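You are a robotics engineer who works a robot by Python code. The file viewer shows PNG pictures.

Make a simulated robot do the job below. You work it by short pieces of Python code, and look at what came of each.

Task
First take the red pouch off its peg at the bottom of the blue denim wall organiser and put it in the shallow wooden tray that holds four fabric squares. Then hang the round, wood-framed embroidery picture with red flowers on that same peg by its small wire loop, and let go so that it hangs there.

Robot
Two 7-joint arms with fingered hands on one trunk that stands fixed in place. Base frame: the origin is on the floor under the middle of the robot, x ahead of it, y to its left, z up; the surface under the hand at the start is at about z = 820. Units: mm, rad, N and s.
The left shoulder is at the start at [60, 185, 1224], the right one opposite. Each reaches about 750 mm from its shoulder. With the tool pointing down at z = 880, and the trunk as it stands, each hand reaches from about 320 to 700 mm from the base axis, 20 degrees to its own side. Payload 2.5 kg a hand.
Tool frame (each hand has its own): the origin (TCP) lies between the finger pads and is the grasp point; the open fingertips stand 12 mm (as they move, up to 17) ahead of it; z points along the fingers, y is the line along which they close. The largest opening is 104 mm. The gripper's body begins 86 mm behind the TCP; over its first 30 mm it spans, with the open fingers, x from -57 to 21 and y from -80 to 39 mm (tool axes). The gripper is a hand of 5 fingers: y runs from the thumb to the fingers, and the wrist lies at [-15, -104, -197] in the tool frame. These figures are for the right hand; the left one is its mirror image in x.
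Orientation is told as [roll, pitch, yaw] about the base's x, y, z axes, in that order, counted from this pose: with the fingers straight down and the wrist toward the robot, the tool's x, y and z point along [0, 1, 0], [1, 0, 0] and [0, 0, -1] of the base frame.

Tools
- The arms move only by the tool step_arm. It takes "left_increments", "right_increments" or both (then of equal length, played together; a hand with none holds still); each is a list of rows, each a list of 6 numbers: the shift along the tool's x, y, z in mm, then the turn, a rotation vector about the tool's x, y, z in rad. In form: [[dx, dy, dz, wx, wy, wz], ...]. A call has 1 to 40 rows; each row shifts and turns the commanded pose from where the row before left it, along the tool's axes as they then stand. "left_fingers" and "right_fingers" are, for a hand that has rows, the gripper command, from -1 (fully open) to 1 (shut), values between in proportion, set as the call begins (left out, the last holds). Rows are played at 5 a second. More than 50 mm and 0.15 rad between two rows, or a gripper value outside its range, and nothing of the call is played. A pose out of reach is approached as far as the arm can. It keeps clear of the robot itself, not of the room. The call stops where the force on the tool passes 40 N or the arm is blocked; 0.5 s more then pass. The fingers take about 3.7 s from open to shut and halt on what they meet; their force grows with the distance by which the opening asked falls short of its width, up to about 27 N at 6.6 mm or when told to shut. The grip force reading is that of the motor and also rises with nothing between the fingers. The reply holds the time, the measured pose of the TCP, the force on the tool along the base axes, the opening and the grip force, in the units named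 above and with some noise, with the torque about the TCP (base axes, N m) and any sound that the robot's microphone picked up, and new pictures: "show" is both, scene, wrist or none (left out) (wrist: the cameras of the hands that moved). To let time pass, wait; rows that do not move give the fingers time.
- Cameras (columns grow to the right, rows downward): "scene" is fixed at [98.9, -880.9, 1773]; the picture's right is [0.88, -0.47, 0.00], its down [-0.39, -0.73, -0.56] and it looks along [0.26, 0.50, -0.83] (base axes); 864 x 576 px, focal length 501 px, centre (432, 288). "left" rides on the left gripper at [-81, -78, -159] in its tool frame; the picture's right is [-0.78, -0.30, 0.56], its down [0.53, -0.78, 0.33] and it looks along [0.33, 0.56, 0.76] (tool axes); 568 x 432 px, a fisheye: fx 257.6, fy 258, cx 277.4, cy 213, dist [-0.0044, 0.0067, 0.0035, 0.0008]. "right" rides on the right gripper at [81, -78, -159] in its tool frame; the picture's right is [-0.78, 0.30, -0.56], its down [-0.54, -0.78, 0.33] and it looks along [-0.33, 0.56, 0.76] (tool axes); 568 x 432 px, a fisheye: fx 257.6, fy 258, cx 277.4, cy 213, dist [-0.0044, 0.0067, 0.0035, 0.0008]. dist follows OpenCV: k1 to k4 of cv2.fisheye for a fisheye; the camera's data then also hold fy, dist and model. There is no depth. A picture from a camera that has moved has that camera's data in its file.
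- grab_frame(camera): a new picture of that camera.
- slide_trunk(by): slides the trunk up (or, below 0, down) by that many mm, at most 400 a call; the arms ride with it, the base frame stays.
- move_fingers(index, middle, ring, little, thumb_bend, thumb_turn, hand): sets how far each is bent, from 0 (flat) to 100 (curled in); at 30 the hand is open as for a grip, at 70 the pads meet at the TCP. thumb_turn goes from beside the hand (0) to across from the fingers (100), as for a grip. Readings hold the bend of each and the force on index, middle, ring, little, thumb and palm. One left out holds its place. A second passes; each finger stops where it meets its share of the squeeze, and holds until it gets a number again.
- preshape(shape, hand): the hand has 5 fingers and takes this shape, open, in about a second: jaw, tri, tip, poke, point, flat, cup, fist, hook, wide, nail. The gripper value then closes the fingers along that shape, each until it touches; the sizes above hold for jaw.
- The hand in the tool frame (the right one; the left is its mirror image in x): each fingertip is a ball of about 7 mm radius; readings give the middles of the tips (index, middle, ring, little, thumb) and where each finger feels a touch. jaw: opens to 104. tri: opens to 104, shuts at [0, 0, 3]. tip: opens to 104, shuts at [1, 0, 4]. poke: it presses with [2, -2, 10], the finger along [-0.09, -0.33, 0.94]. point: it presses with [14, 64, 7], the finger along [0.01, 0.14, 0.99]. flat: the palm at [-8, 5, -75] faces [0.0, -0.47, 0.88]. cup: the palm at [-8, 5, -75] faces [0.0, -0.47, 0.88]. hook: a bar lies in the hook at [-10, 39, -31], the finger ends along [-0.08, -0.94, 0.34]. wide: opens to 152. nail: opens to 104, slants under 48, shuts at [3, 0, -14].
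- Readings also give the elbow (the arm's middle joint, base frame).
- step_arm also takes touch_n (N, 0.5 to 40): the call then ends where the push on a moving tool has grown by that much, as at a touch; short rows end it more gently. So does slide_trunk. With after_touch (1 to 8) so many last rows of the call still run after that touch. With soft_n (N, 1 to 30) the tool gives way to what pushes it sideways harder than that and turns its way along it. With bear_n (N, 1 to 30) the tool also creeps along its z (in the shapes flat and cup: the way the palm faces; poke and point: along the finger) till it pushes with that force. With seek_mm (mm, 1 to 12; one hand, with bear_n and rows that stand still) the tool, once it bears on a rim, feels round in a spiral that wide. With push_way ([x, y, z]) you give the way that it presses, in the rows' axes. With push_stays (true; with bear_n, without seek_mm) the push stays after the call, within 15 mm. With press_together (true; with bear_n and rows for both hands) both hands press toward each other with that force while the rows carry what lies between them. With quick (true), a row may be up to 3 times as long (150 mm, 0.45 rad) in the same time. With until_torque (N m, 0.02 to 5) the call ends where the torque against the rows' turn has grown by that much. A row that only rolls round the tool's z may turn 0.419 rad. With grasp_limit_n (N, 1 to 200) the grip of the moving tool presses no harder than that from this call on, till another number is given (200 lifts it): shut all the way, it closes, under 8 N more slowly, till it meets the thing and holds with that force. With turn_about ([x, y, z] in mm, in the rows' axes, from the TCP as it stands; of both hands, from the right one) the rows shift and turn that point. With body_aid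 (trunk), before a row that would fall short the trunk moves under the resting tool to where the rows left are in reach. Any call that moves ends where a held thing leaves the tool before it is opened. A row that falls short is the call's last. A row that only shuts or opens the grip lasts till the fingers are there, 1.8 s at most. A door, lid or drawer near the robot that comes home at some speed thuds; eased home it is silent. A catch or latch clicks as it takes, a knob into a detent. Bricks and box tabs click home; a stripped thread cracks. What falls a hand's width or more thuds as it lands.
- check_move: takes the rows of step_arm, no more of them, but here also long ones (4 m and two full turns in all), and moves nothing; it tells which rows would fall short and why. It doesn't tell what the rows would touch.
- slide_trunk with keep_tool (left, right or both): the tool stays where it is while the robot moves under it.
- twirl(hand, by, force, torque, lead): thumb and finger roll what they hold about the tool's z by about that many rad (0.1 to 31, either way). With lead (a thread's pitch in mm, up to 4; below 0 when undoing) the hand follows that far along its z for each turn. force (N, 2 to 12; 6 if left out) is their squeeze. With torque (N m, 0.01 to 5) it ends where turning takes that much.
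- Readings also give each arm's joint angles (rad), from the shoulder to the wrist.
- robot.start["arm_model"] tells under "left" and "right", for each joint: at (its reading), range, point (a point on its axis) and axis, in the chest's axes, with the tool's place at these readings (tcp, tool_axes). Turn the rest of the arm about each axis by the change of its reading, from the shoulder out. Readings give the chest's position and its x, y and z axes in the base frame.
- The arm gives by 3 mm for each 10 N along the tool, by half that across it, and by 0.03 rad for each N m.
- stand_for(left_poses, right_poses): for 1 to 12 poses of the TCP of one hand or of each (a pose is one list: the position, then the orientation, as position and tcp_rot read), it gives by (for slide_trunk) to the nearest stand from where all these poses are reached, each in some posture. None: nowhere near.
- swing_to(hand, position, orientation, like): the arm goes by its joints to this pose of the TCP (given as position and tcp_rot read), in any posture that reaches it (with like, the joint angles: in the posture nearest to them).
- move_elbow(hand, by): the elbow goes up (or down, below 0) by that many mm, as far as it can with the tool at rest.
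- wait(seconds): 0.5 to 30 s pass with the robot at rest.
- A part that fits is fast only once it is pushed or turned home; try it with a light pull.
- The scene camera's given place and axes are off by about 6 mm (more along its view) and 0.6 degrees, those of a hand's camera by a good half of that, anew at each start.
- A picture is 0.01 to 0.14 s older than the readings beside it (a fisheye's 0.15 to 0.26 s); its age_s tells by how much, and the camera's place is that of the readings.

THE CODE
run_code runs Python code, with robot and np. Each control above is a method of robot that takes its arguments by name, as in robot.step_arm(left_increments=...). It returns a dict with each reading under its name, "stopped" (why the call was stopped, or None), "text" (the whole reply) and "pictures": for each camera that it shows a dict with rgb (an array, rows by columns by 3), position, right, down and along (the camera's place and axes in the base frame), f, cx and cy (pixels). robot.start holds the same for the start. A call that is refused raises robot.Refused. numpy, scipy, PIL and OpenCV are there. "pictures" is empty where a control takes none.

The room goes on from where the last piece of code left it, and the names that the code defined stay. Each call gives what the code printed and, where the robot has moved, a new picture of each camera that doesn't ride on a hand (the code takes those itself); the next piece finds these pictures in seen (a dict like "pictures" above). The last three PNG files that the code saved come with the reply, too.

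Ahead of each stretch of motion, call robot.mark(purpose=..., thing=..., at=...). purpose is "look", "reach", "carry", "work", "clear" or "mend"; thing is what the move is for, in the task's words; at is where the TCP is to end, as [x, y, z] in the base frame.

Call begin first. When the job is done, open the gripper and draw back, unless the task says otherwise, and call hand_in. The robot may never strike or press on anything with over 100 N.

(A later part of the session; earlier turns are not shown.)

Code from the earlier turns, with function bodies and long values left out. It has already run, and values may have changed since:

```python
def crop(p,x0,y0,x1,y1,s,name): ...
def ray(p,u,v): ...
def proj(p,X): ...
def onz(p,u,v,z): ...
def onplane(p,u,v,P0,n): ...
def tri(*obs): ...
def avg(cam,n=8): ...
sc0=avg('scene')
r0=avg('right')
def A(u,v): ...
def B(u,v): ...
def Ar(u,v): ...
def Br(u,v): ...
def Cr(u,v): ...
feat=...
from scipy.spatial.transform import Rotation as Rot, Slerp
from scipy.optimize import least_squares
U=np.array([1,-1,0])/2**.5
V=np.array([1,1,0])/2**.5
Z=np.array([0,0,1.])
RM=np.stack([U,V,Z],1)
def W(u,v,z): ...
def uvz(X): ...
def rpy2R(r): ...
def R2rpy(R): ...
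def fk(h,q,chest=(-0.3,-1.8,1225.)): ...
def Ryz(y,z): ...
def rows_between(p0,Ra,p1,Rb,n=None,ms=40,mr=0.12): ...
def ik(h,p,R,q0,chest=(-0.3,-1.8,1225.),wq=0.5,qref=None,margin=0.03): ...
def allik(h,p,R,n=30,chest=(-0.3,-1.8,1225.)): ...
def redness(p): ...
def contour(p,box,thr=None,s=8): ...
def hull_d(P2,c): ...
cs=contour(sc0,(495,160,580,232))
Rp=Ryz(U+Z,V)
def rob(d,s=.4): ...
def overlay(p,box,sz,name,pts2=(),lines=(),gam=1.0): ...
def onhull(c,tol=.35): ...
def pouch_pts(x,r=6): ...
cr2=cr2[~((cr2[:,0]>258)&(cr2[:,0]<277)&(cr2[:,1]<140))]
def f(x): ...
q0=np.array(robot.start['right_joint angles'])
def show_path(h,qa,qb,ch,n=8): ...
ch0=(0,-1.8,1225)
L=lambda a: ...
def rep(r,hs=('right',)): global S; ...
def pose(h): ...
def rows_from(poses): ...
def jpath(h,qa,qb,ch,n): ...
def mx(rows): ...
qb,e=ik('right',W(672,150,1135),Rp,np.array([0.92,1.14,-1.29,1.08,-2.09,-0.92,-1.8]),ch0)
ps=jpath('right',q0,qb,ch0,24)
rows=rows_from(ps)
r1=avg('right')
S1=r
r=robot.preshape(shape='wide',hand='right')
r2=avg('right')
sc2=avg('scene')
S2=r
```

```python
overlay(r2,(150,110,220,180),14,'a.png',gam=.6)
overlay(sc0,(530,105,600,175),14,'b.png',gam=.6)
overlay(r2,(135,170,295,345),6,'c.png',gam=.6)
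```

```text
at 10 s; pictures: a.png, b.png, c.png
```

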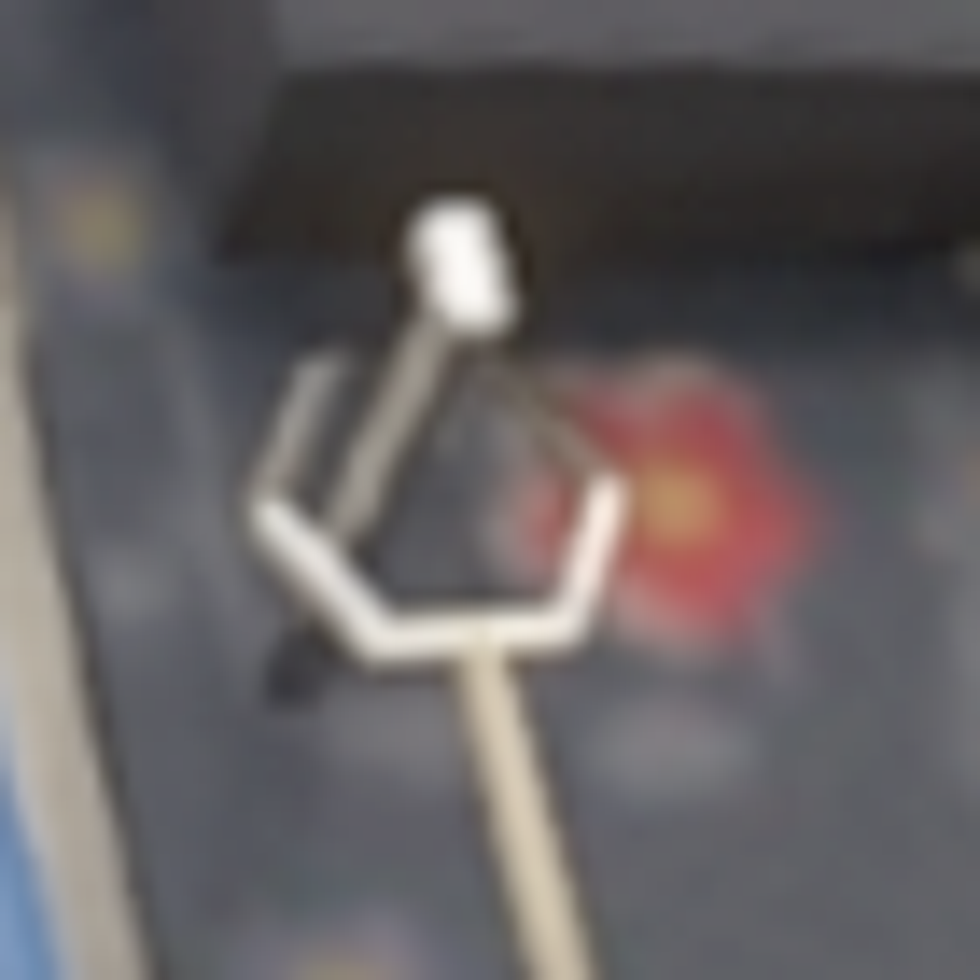

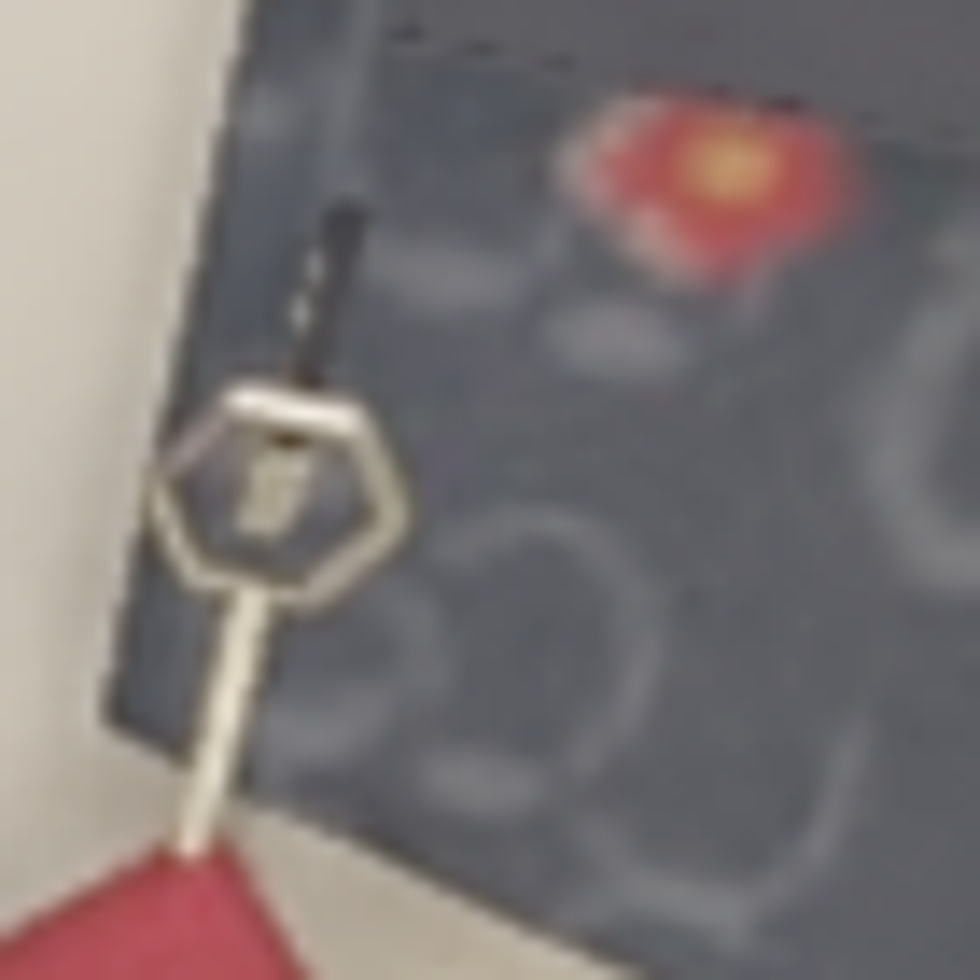

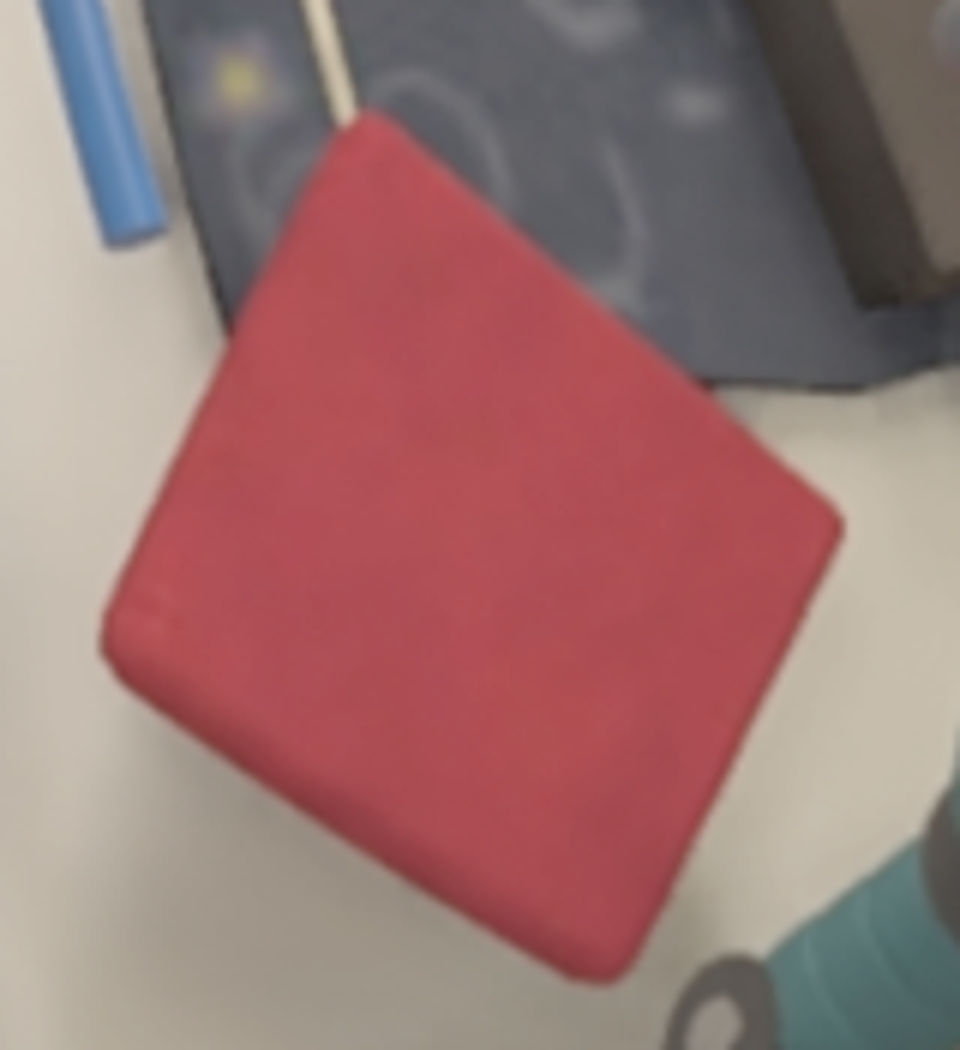

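```python
views=dict(s0=('scene',sc0),r0=('right',r0),r1=('right',r1),r2=('right',r2))
OBS={}
def add(view,org,sz,**k):
    for n,(u,v) in k.items(): OBS.setdefault(n,{})[view]=(org[0]+u/sz-.5,org[1]+v/sz-.5)
for k in ['fl1','fl2','fl3','loop','five','tr3','tr4','mat2','bluetipL','orgcorner']:
    OBS[k]={'s0':feat[k][0][1:],'r0':feat[k][1][1:]}
add('r1',(185,235),14,red=(603,162),tipT=(462,232),tipB=(515,388),hTL=(308,345),hL=(266,565),hBL=(432,725),hBR=(618,650),hR=(645,455))
add('r2',(150,110),14,red=(672,507),yl=(100,228),tipT=(452,203),tipB=(482,330),base=(295,680),hTL=(320,365),hL=(260,505),hBL=(378,637),hBR=(568,620),hR=(610,482))
add('s0',(530,105),14,red=(730,165),base=(345,220),tipT=(280,452),tipB=(265,535),hTL=(235,400),hR=(400,515),hBR=(305,600),hBL=(200,578),hL=(158,480))
add('r1',(0,0),2,ylo=(420,597),yr=(510,478),yl=(360,455),btip=(421,735),knee=(282,367),grey=(535,265),ytop=(316,213),rod=(36,393),tag=(725,728),aTL=(521,366),aTR=(560,361),aBL=(562,496),aBR=(603,484),dTL=(355,290),dTR=(485,284),dBL=(393,445),dBR=(525,417))
add('r2',(0,0),2,yr=(447,289),knee=(256,143),grey=(487,147),ytop=(301,94),rod=(58,172),aTL=(459,196),aTR=(493,196),aBL=(490,297),aBR=(531,290),dTL=(322,130),dTR=(429,139),dBL=(341,230),dBR=(459,232),tan=(267,738))
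add('r2',(135,170),6,ylo=(238,78),btip=(137,238))
add('s0',(330,0),3,grey=(1133,98),yr=(829,364),yl=(677,274),btip=(549,531),knee=(574,287),rod=(364,170),aTL=(884,300),aTR=(957,312),aBL=(835,437),aBR=(903,449),dTL=(722,155),dTR=(905,182),dBL=(686,323),dBR=(850,349),tan=(448,623),tag=(886,710))
add('r0',(220,80),10,ylo=(575,255),btip=(380,650),base=(690,160),tag=(675,718))
add('r0',(220,70),8,yr=(802,210))
CAMS=['scene','right','left']
def adj(p,d):
    R=np.stack([p['right'],p['down'],p['along']],1);u_,_,vt=np.linalg.svd(R);R=u_@vt
    q=dict(p);q['position']=p['position']+R@d[:3];R=R@Rot.from_rotvec(d[3:6]).as_matrix()
    q['right'],q['down'],q['along']=R.T;return q
FIX=[]
def BA():
    global CAL,VW,PT
    names=[n for n in OBS if len(OBS[n])>1];vs=list(views)
    X0=np.array([tri(*[(views[v][1],*uv) for v,uv in OBS[n].items()])[0] for n in names])
    sig=np.r_[[4,4,7,.007,.007,.007],[2.2,2.2,3.5,.004,.004,.004]*2]
    sv=np.array([.4,.4,.4,.0012,.0012,.0012]);nv=len(vs)
    idx={v:[i for i,n in enumerate(names) if v in OBS[n]] for v in vs}
    uv={v:np.array([OBS[names[i]][v] for i in idx[v]]).reshape(-1,2) for v in vs}
    def cams(x):
        c=(x[:18]*sig).reshape(3,6);dv=x[18:18+6*nv].reshape(nv,6)*sv
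        return c,{v:adj(views[v][1],c[CAMS.index(views[v][0])]+dv[i]*(views[v][0]!='scene')) for i,v in enumerate(vs)}
    def f(x):
        c,vw=cams(x);X=x[18+6*nv:].reshape(-1,3)
        res=[x[:18+6*nv]]+[rob((proj(vw[v],X[idx[v]])-uv[v]).ravel()/.4,2.5) for v in vs]
        res+=[(proj(vw[v],Xf)-np.array(q))/sg for v,Xf,q,sg in FIX]
        return np.concatenate(res)
    s=least_squares(f,np.r_[np.zeros(18+6*nv),X0.ravel()],method='lm')
    c,VW=cams(s.x);CAL=dict(zip(CAMS,c));X=s.x[18+6*nv:].reshape(-1,3);PT=dict(zip(names,X))
    print('cal',c*[1,1,1,1000,1000,1000])
    for n in names: print(n,uvz(PT[n]).round(1),[round(float(np.linalg.norm(proj(VW[v],PT[n])-q)),1) for v,q in OBS[n].items()])
BA()
c2=contour(r2,(145,180,285,340));c1=contour(r1,(200,325,325,432));c1=c1[(c1[:,1]<428)&(c1[:,1]>350)]
def f(x): return np.r_[hull_d(proj(VW['s0'],pouch_pts(x)),cs),hull_d(proj(VW['r0'],pouch_pts(x)),cr2),hull_d(proj(VW['r1'],pouch_pts(x)),c1),hull_d(proj(VW['r2'],pouch_pts(x)),c2)]
s=least_squares(f,[678,272,968,0,0,0.1,118,118,16],x_scale=[1,1,1,.01,.01,.01,1,1,1]);print(s.x,np.median(abs(s.fun)));xp=s.x
def tipsW(St,h): return np.array(St[h+'_fingertips'])@rpy2R(St[h+'_tcp_rot']).T+St[h+'_position']
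overlay(VW['r2'],(135,130,375,400),4,'a.png',np.r_[proj(VW['r2'],pouch_pts(xp)),proj(VW['r2'],tipsW(S2,'right'))],gam=.7)
sv=adj(sc2,CAL['scene'])
overlay(sv,(470,150,590,290),7,'b.png',np.r_[proj(sv,pouch_pts(xp)),proj(sv,tipsW(S2,'right'))],gam=.7)
overlay(VW['s0'],(280,70,410,170),7,'c.png',proj(VW['s0'],tipsW(robot.start,'right')),gam=.7)
```

```text
cal [[-1.595  3.719 -1.702  6.13  -6.274 -2.022]
 [ 0.714  2.935  0.454 -1.741  4.886 -0.208]
 [ 0.    -0.    -0.    -0.     0.    -0.   ]]
fl1 [381.8  54.8 826. ] [0.1, 0.1]
fl2 [389.1 146.6 825.6] [0.1, 0.1]
fl3 [440.7  81.2 826.2] [0.1, 0.1]
loop [385.1 -20.2 829.8] [0.1, 0.1]
five [440.2 -24.9 826.6] [0.0, 0.0]
tr3 [ 753.  -341.5  846.6] [0.2, 0.3]
tr4 [ 515.5 -328.8  844.2] [0.2, 0.4]
mat2 [1044.3   36.5  821.9] [0.3, 1.1]
bluetipL [ 275.4  230.2 1002.3] [0.4, 0.3]
orgcorner [ 651.8  314.4 1050.1] [0.3, 0.4]
red [ 719.1  310.8 1166.7] [0.3, 0.2, 0.1]
tipT [ 670.7  242.4 1157.9] [0.3, 0.2, 0.5]
tipB [ 671.1  243.1 1145. ] [0.2, 0.2, 0.2]
hTL [ 662.3  259.5 1153.5] [0.5, 0.4, 0.4]
hL [ 653.4  259.5 1138.3] [0.3, 0.1, 0.6]
hBL [ 661.7  258.7 1122.9] [0.3, 0.4, 0.7]
hBR [ 678.8  258.  1123.2] [0.1, 0.4, 0.5]
hR [ 687.8  259.8 1138. ] [0.4, 0.3, 0.4]
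yl [ 660.1  312.2 1208.3] [0.3, 0.2, 0.4]
base [ 670.7  308.5 1147.7] [0.2, 0.4, 0.5]
ylo [ 667.8  309.2 1108.9] [0.3, 0.2, 0.3]
yr [ 764.7  310.  1166.7] [0.0, 0.1, 0.1, 0.5]
btip [ 616.1  234.4 1051.1] [0.4, 0.6, 0.5, 0.7]
knee [ 605.5  231.3 1241.4] [0.3, 0.2, 0.3]
grey [ 869.3  311.3 1353.6] [0.2, 0.1, 0.1]
ytop [ 669.1  313.7 1410.5] [0.4, 0.5]
rod [ 465.8  269.5 1268.1] [0.4, 0.3, 0.3]
tag [890.2 309.6 875. ] [0.5, 0.3, 1.2]
aTL [ 781.1  274.3 1239.2] [0.6, 0.2, 0.6]
aTR [ 820.6  274.4 1240.4] [0.6, 2.3, 0.4]
aBL [ 779.7  278.  1139.7] [0.9, 0.5, 0.8]
aBR [ 820.8  277.8 1139.7] [0.4, 2.5, 0.9]
dTL [ 671.2  274.5 1309.1] [0.5, 0.3, 0.2]
dTR [ 770.5  274.8 1310. ] [3.2, 0.3, 0.5]
dBL [ 671.5  276.3 1201.2] [0.7, 0.2, 0.6]
dBR [ 771.7  277.6 1201.9] [0.5, 0.3, 0.3]
tan [545.6 266.2 908.6] [0.1, 0.2]
[670.499 258.563 984.712   0.043   0.02    0.083 113.661 123.257  19.241] 0.9888837043441328
at 10 s; pictures: a.png, b.png, c.png
```

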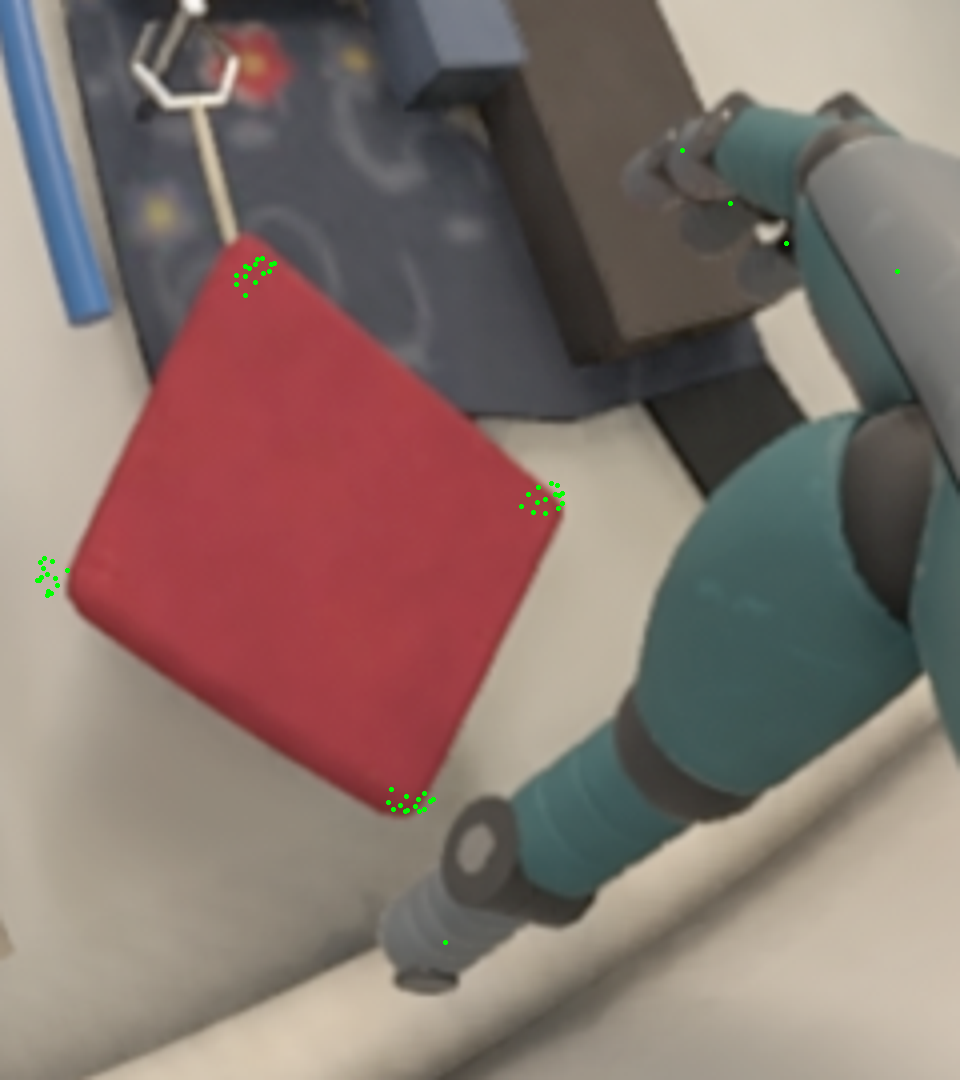

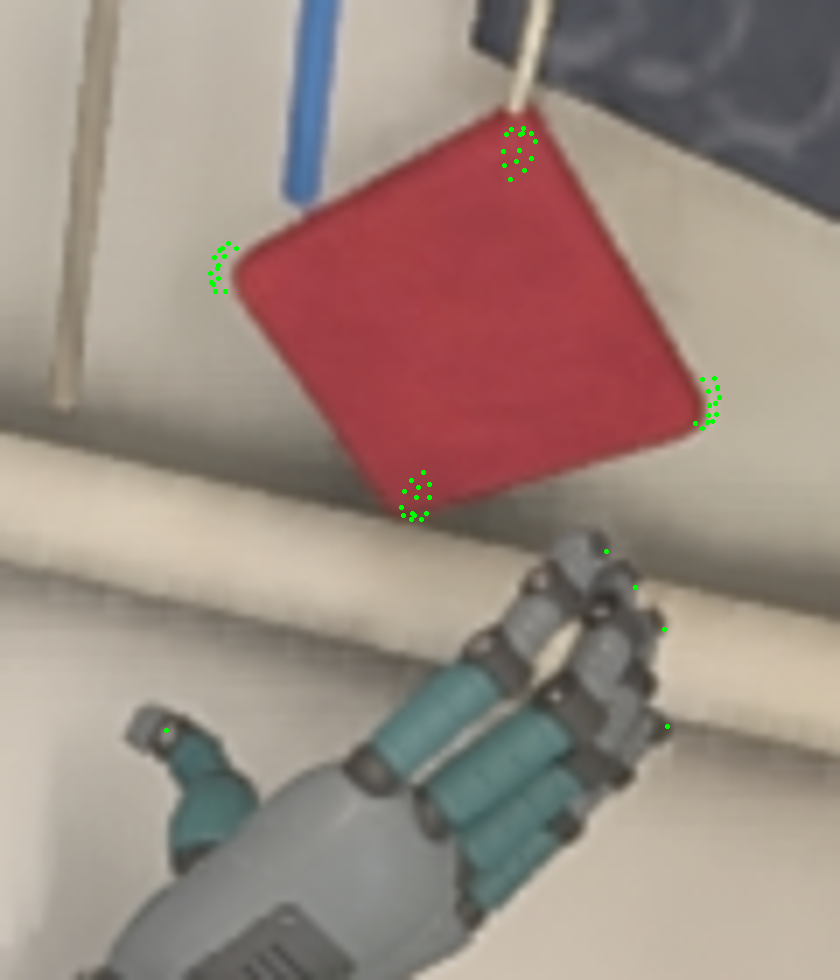

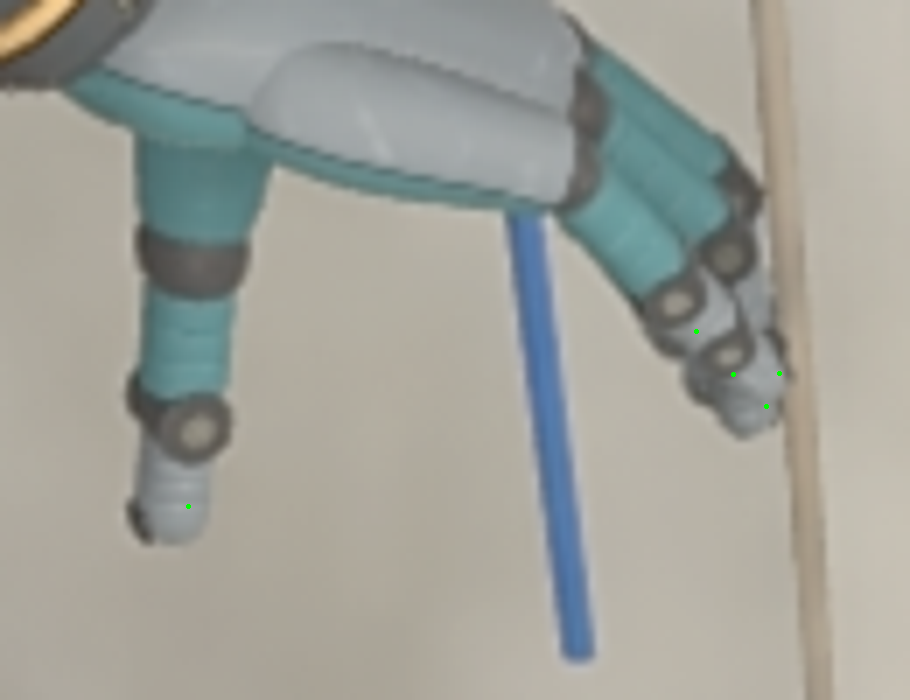

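```python
def px(org,sz,u,v): return (org[0]+u/sz-.5,org[1]+v/sz-.5)
T2=tipsW(S2,'right');T0=tipsW(robot.start,'right');T1=tipsW(S1,'right')
FIX=[('r2',T2[4],px((135,130),4,417,937),1.),('r2',T2[0],px((135,130),4,648,182),2.),('r2',T2[1],px((135,130),4,705,226),2.),('r2',T2[2],px((135,130),4,763,272),2.),
('s0',T2[4],px((470,150),7,146,728),.7),('s0',T2[0],px((470,150),7,585,553),.8),('s0',T2[1],px((470,150),7,615,585),.8),('s0',T2[2],px((470,150),7,645,628),.8),
('s0',T0[4],px((280,70),7,175,510),.7),('s0',T0[2],px((280,70),7,750,405),.7)]
for n,v in [('aTR','r1'),('aBR','r1'),('dTR','r1')]: OBS[n].pop(v,None)
BA()
def pouch_pts(x,r=6):
    c=W(*x[:3]);R=RM@Rot.from_euler('zxy',[x[3],x[4],0]).as_matrix();a,b,t=x[6:9]
    n1=np.array([np.cos(x[5]),0,np.sin(x[5])]);n2=np.array([-np.cos(x[9]),0,np.sin(x[9])]);N=np.array([n1,n2,[0,1,0]])
    d=np.array([[1,0,0],[0,1,0],[0,0,1],[1,1,0],[1,0,1],[0,1,1],[1,1,1]],float)
    out=[]
    for sg in [(s1,s2,s3) for s1 in(-1,1) for s2 in(-1,1) for s3 in(-1,1)]:
        k=np.linalg.solve(N,(np.array([a,b,t])/2-r)*sg);dd=(d*sg)@N;out.append(k+r*dd/np.linalg.norm(dd,axis=1)[:,None])
    return np.concatenate(out)@R.T+c
def hull_res(p,pts,c):
    # in a pinhole view aimed at the thing, so straight edges stay straight
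    a=pts.mean(0)-p['position'];a/=np.linalg.norm(a);e1=np.cross(a,Z+.1);e1/=np.linalg.norm(e1);E=np.stack([e1,np.cross(a,e1)],1)
    D=pts-p['position'];return p['f']*hull_d(D@E/(D@a)[:,None],c@E/(c@a)[:,None])
rays=lambda p,c:np.array([ray(p,*q)[1] for q in c])
CC={v:rays(VW[v],c) for v,c in dict(s0=cs,r0=cr2,r1=c1,r2=c2).items()}
def f(x): return np.concatenate([hull_res(VW[v],pouch_pts(x),c) for v,c in CC.items()])
s=least_squares(f,[675,262,980,0,0,0.7,118,118,16,.7],x_scale=[1,1,1,.01,.01,.01,1,1,1,.01]);print(s.x,np.median(abs(s.fun)));xp=s.x
overlay(VW['r2'],(135,130,375,400),4,'a.png',np.r_[proj(VW['r2'],pouch_pts(xp)),proj(VW['r2'],T2)],gam=.7)
sv=adj(sc2,CAL['scene'])
overlay(sv,(470,150,590,290),7,'b.png',np.r_[proj(sv,pouch_pts(xp)),proj(sv,T2)],gam=.7)
overlay(VW['r1'],(150,160,390,432),4,'c.png',np.r_[proj(VW['r1'],pouch_pts(xp)),proj(VW['r1'],T1)],gam=.7)
```

```text
cal [[ 0.678  3.485 -6.351  4.256 -4.655 -1.716]
 [ 4.536  1.141  0.811 -2.59   6.167 -1.598]
 [ 0.    -0.    -0.     0.     0.     0.   ]]
fl1 [386.2  53.8 826. ] [0.1, 0.1]
fl2 [393.5 145.9 825.3] [0.1, 0.1]
fl3 [445.2  80.3 826.2] [0.1, 0.1]
loop [389.4 -21.5 830. ] [0.1, 0.1]
five [444.6 -26.3 827. ] [0.0, 0.0]
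tr3 [ 757.9 -344.1  848.3] [0.1, 0.2]
tr4 [ 519.9 -331.1  845.6] [0.2, 0.4]
mat2 [1050.6   34.9  822.6] [0.3, 1.1]
bluetipL [ 279.3  230.4 1002.1] [0.4, 0.3]
orgcorner [ 656.8  314.4 1050.5] [0.3, 0.4]
red [ 724.2  310.7 1167.7] [0.2, 0.3, 0.1]
tipT [ 675.4  241.9 1159. ] [0.4, 0.3, 0.5]
tipB [ 675.8  242.6 1145.9] [0.1, 0.2, 0.1]
hTL [ 667.   259.1 1154.5] [0.4, 0.4, 0.3]
hL [ 658.   259.1 1139.2] [0.3, 0.1, 0.7]
hBL [ 666.3  258.3 1123.7] [0.4, 0.5, 0.8]
hBR [ 683.6  257.6 1124. ] [0.0, 0.4, 0.5]
hR [ 692.6  259.4 1138.9] [0.6, 0.4, 0.5]
yl [ 664.7  312.1 1209.5] [0.3, 0.2, 0.4]
base [ 675.5  308.6 1148.7] [0.2, 0.4, 0.5]
ylo [ 672.6  309.3 1109.5] [0.2, 0.2, 0.3]
yr [ 770.1  309.9 1167.7] [0.1, 0.3, 0.1, 0.6]
btip [ 620.6  234.2 1051.4] [0.6, 0.5, 0.4, 1.0]
knee [ 609.6  230.8 1242.9] [0.3, 0.2, 0.5]
grey [ 874.6  310.7 1355.6] [0.1, 0.2, 0.1]
ytop [ 673.9  314.3 1413.6] [0.4, 0.5]
rod [ 469.1  269.1 1269.4] [0.5, 0.4, 0.8]
tag [896.5 309.6 874.2] [0.6, 0.2, 1.1]
aTL [ 786.3  273.7 1240.6] [0.6, 0.2, 0.8]
aTR [ 825.4  272.6 1243.3] [1.7, 0.5]
aBL [ 785.   277.3 1140.6] [0.8, 0.4, 0.6]
aBR [ 826.1  274.3 1143.6] [0.7, 0.7]
dTL [ 675.7  274.  1310.9] [0.5, 0.4, 0.2]
dTR [ 775.2  274.6 1311.8] [0.5, 0.4]
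dBL [ 676.2  275.9 1202.4] [0.7, 0.1, 0.7]
dBR [ 776.9  277.1 1203.2] [0.5, 0.2, 0.4]
tan [549.5 267.3 907.1] [0.2, 0.5]
[675.377 259.129 984.125  -0.036   0.071   0.655 113.592 122.696  20.101
   0.752] 0.5891094213454834
at 10 s; pictures: a.png, b.png, c.png
```

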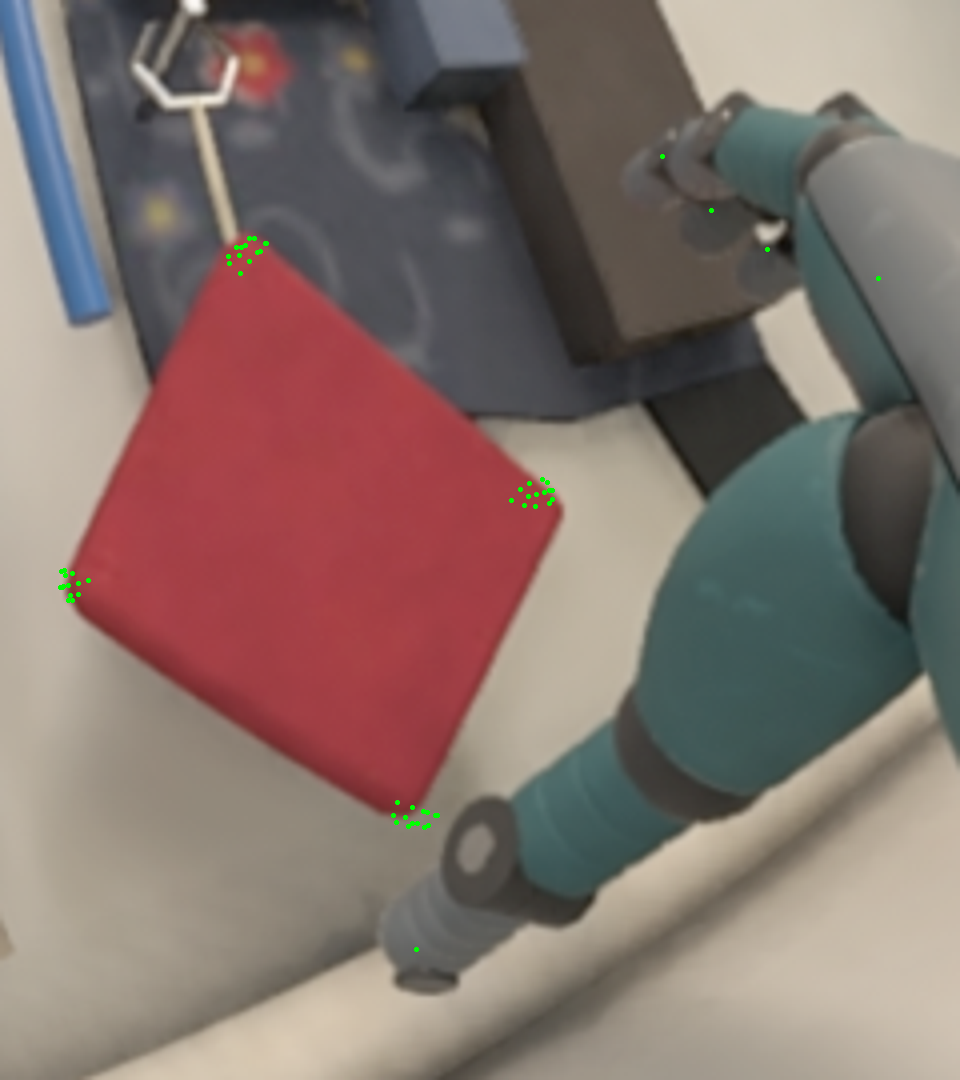

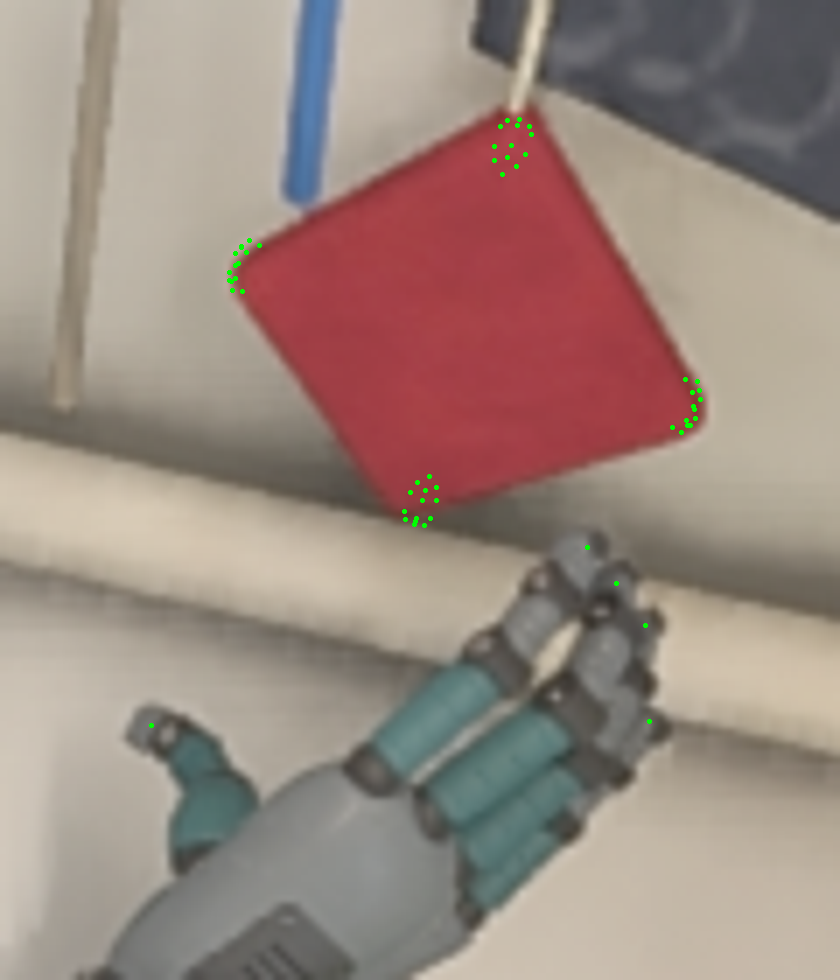

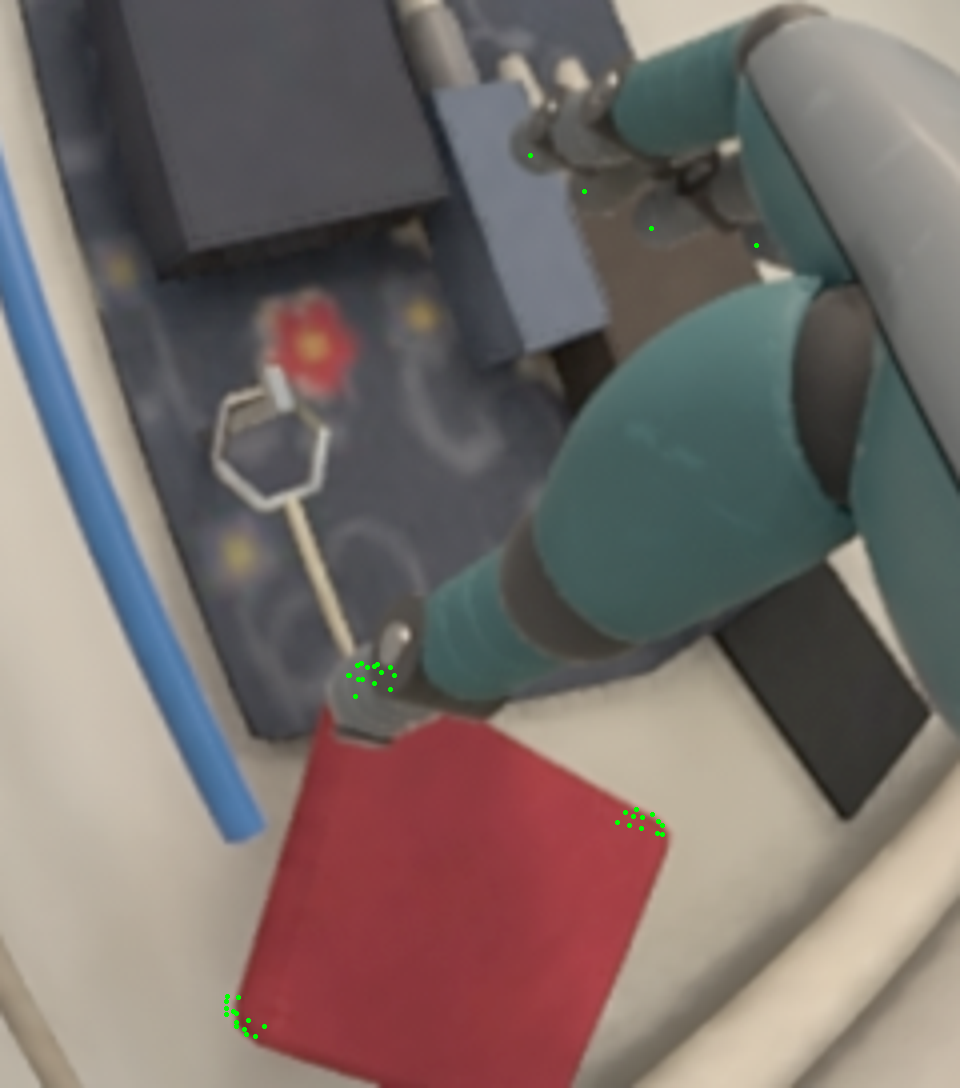

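```python
def pouch_pts(x,r=6):
    # x: v, yaw, tilt, thickness, 4 angles, 4 offsets
    c=W(675.5,x[0],984);R=RM@Rot.from_euler('zx',[x[1],x[2]]).as_matrix()
    d=np.array([[1,0,0],[0,1,0],[0,0,1],[1,1,0],[1,0,1],[0,1,1],[1,1,1]],float);out=[]
    for i in range(4):
        j=(i+1)%4
        for s3 in(-1,1):
            N=np.array([[np.cos(x[4+i]),0,np.sin(x[4+i])],[np.cos(x[4+j]),0,np.sin(x[4+j])],[0,s3,0]])
            k=np.linalg.solve(N,np.array([x[8+i],x[8+j],x[3]/2])-r);dd=d@N;out.append(k+r*dd/np.linalg.norm(dd,axis=1)[:,None])
    return np.concatenate(out)@R.T+c
for rr in (3,5,7):
    def f(x): return np.concatenate([hull_res(VW[v],pouch_pts(x,rr),c) for v,c in CC.items()])
    s=least_squares(f,[259,0,0,18,.65,2.39,3.8,5.53,57,61,57,61],x_scale=[1,.01,.01,1]+[.01]*4+[1]*4);print(rr,s.x[:4],np.degrees(s.x[4:8]),s.x[8:],np.median(abs(s.fun)),s.cost)
xp=s.x
```

```text
3 [258.779  -0.017   0.009  13.439] [ 36.047 139.011 217.921 308.713] [57.173 61.159 57.013 60.945] 0.251474401743453 46.72865995046494
5 [258.895  -0.015   0.012  15.625] [ 36.018 138.977 217.961 308.788] [57.511 61.371 57.174 61.409] 0.21031669178416781 35.265112998880795
7 [259.026  -0.013   0.015  17.744] [ 35.933 138.999 218.    308.8  ] [57.914 61.602 57.379 61.904] 0.18287547036904875 27.10231471602915
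at 10 s; pictures: none, as the robot has not moved
```

```python
def ease(n):
    t=np.linspace(0,1,n+1);return .5*t+.5*(3*t**2-2*t**3)
def line(pa,Ra,pb,Rb,n,e=True):
    rv=Rot.from_matrix(Ra.T@Rb).as_rotvec()
    return [(pa+(pb-pa)*t,Ra@Rot.from_rotvec(rv*t).as_matrix()) for t in (ease(n) if e else np.linspace(0,1,n+1))]
a=np.radians(37);Rg=Ryz(np.cos(a)*U+np.sin(a)*Z,V+.012*U)
pg=W(675.5,261,984.5)
rows=rows_from(line(*pose('right'),pg,Rg,8));print(mx(rows),robot.check_move(right_increments=rows)['text'])
r=robot.step_arm(right_increments=rows,right_fingers=-0.88);rep(r)
def look(cam,n=6): return adj(avg(cam,n),CAL[cam])
r3raw=avg('right');r3=adj(r3raw,CAL['right']);sc3=look('scene');S3=r
overlay(r3,(0,0,568,432),2,'a.png',np.r_[proj(r3,pouch_pts(xp,7)),proj(r3,tipsW(r,'right')),proj(r3,[PT[k] for k in ['tipT','tipB','base','hL','hR','hBL','hBR','btip']])],gam=.8)
overlay(sc3,(470,110,600,260),7,'b.png',proj(sc3,tipsW(r,'right')),gam=.7)
```

```text
(8, np.float64(17.4), np.float64(0.021)) every row is in reach
right fingertips at the last pose, as now bent (base frame): [[695.0, -347.0, 1037.0], [703.0, -352.0, 1023.0], [709.0, -361.0, 1009.0], [699.0, -379.0, 993.0], [606.0, -257.0, 932.0]]
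t 11.8 stopped: None chest [1.9, -1.7, 1063.0]
right uvz [675.6 261.5 982.1] y [ 0.793 -0.011  0.609] z [ 0.015  1.    -0.001] F [ 0.1  0.8 -0.6] M [-0.01 -0.01  0.01]
  gap 144.3 grip 0.0 bend [18.0, 19.0, 16.0, 4.0, 0.0, 100.0] ff [0.1, 0.0, 0.0, 0.1, 0.0, 0.0]
  tips [[5.8, 78.4, -11.1], [-10.5, 77.9, -8.7], [-27.2, 78.9, -12.8], [-44.5, 73.5, -34.2], [-0.5, -79.4, -11.2]]
  q [0.911, 0.855, -0.974, 1.037, -2.232, -0.548, -1.838] elbow [ 422. -113.  955.]
  * right joints allow a turn about the tool's z of [0.349, -0.349]
at 12 s; pictures: scene, a.png, b.png
```

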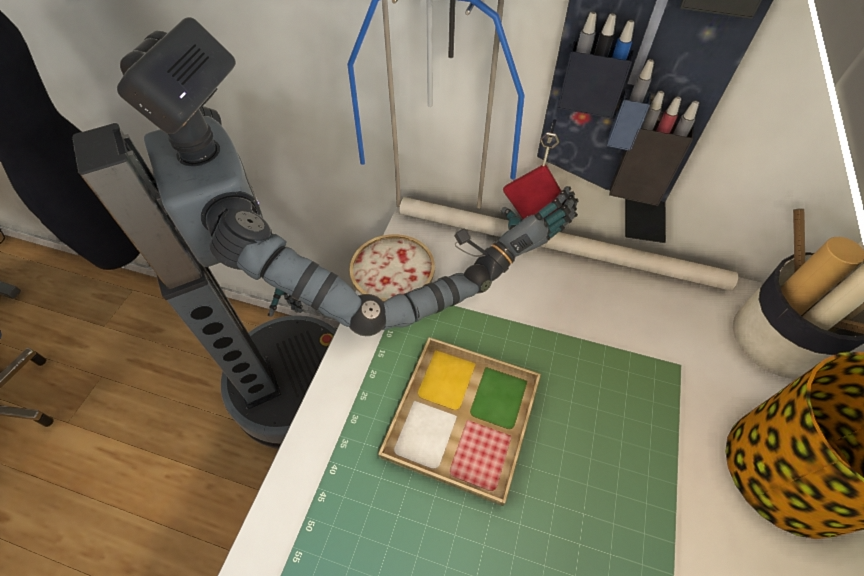

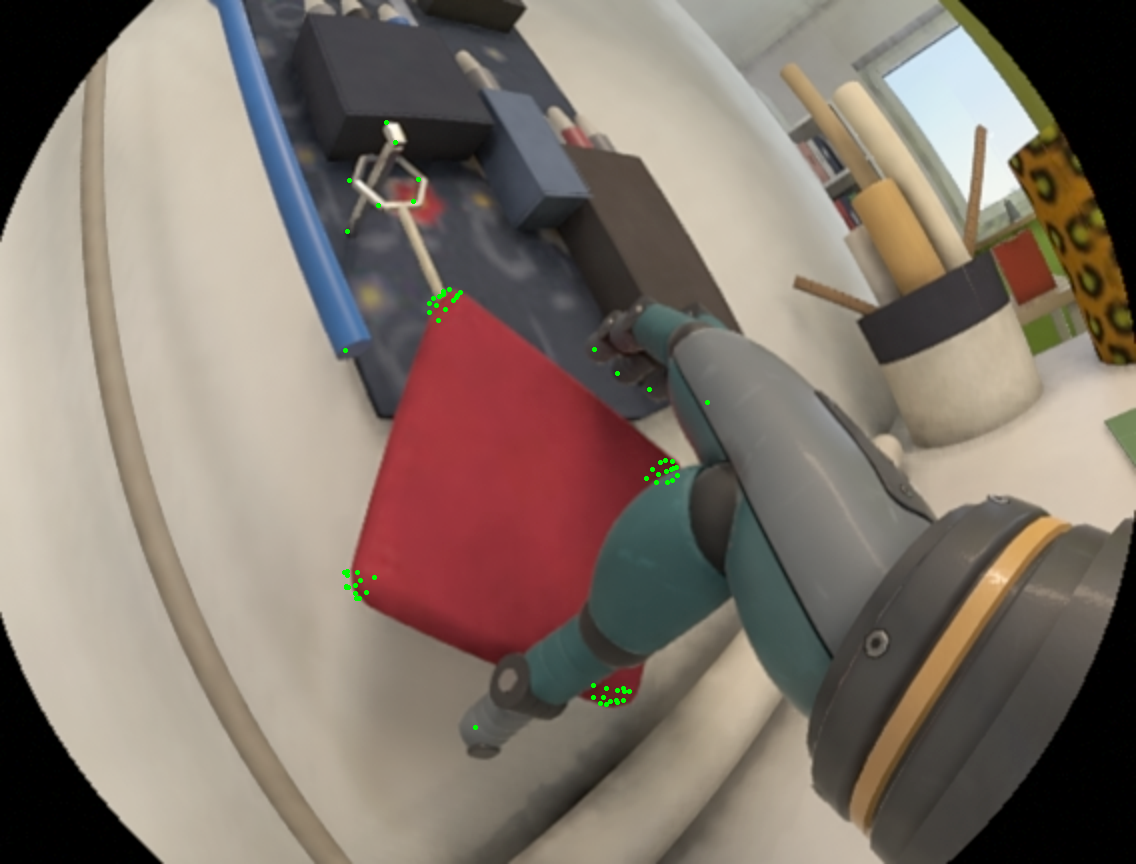

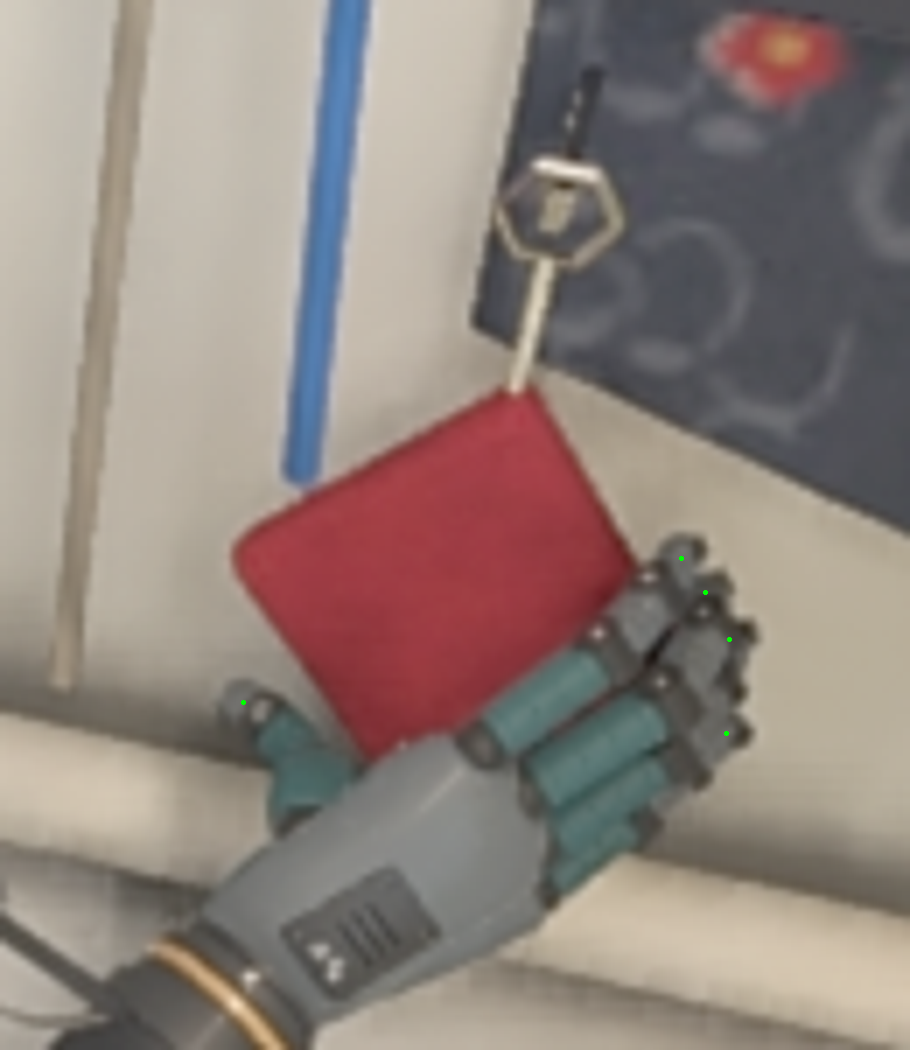

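```python
p,R=pose('right')
rows=[L(np.r_[R.T@W(0.5,0.5,1.5),0,0,0])]+[[0]*6]*7
r=robot.step_arm(right_increments=rows,right_fingers=-0.38,grasp_limit_n=12);rep(r)
print(r['text'])
r4=look('right');sc4=look('scene')
KP=[PT[k] for k in ['tipT','tipB','base','hL','hR','hBL','hBR','btip']]
overlay(r4,(0,0,568,432),2,'a.png',np.r_[proj(r4,pouch_pts(xp,7)),proj(r4,tipsW(r,'right')),proj(r4,KP)],gam=.8)
overlay(sc4,(470,110,600,260),7,'b.png',proj(sc4,tipsW(r,'right')),gam=.7)
```

```text
t 13.7 stopped: None chest [1.2, -1.7, 1063.4]
right uvz [675.9 260.3 984.7] y [ 0.79  -0.015  0.612] z [0.017 1.    0.003] F [ 0.1 -0.1  3.7] M [ 0.02 -0.02  0.05]
  gap 108.8 grip 12.1 bend [29.0, 30.0, 31.0, 36.0, 38.0, 96.0] ff [6.2, 4.0, 1.3, 0.1, 9.6, 0.0]
  tips [[6.2, 61.5, 1.6], [-10.5, 59.1, 4.8], [-27.5, 58.8, 1.3], [-42.6, 51.0, -15.6], [2.0, -61.3, 0.6]]
  q [0.916, 0.855, -0.976, 1.03, -2.236, -0.553, -1.831] elbow [ 421. -114.  956.]
  * left_mean force [-0.33, 0.0, -0.05]
  * right_mean force [-0.02, 0.33, 1.15]
  * right_touch [[6.7, 54.8, -2.8], [-9.9, 54.0, 3.7], [-26.8, 53.3, -0.2], None, [2.5, -54.9, -3.4]]
  * right joints allow a turn about the tool's z of [0.349, -0.349]
clock: 13.7
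left_position: [73.6, 60.8, 450.6]
left_tcp_rot: [-0.442, 0.749, 0.364]
left_ft_force: [0.1, 0.0, 0.2]
left_mean force: [-0.33, 0.0, -0.05]
left_moment: [-0.01, -0.03, 0.01]
left_finger_gap: 103.7
left_grasp_force: 0.0
left_shape: jaw
left_bend: [30.0, 30.0, 30.0, 30.0, 30.0, 97.0]
left_finger forces: [0.0, 0.0, 0.1, 0.0, 0.1, 0.0]
left_fingertips: [[-6.1, 58.8, 3.4], [11.4, 59.0, 4.4], [28.0, 60.1, 0.5], [42.5, 57.2, -18.5], [0.1, -58.9, 2.5]]
left_joint angles: [-0.661, 0.112, -0.197, 1.48, 0.449, -0.705, 0.545]
left_elbow: [-91.4, 213.1, 835.6]
right_position: [662.0, -293.9, 984.7]
right_tcp_rot: [1.574, -0.659, -0.804]
right_ft_force: [0.0, -0.2, 3.7]
right_mean force: [-0.02, 0.33, 1.15]
right_moment: [0.0, -0.03, 0.05]
right_finger_gap: 108.8
right_grasp_force: 12.1
right_shape: wide
right_bend: [29.0, 30.0, 31.0, 36.0, 38.0, 96.0]
right_finger forces: [6.2, 4.0, 1.3, 0.1, 9.6, 0.0]
right_fingertips: [[6.2, 61.5, 1.6], [-10.5, 59.1, 4.8], [-27.5, 58.8, 1.3], [-42.6, 51.0, -15.6], [2.0, -61.3, 0.6]]
right_touch: [[6.7, 54.8, -2.8], [-9.9, 54.0, 3.7], [-26.8, 53.3, -0.2], -, [2.5, -54.9, -3.4]]
right_joint angles: [0.916, 0.855, -0.976, 1.03, -2.236, -0.553, -1.831]
right_elbow: [217.6, -378.2, 956.5]
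right joints allow a turn about the tool's z of: [0.349, -0.349]
trunk travel left (down, up): [-617.0, 233.0]
chest position: [1.2, -1.7, 1063.4]
chest axes: [[1.0, 0.0, -0.0014], [0.0001, 1.0, 0.0011], [0.0014, -0.0011, 1.0]]
at 14 s; pictures: scene, a.png, b.png
```

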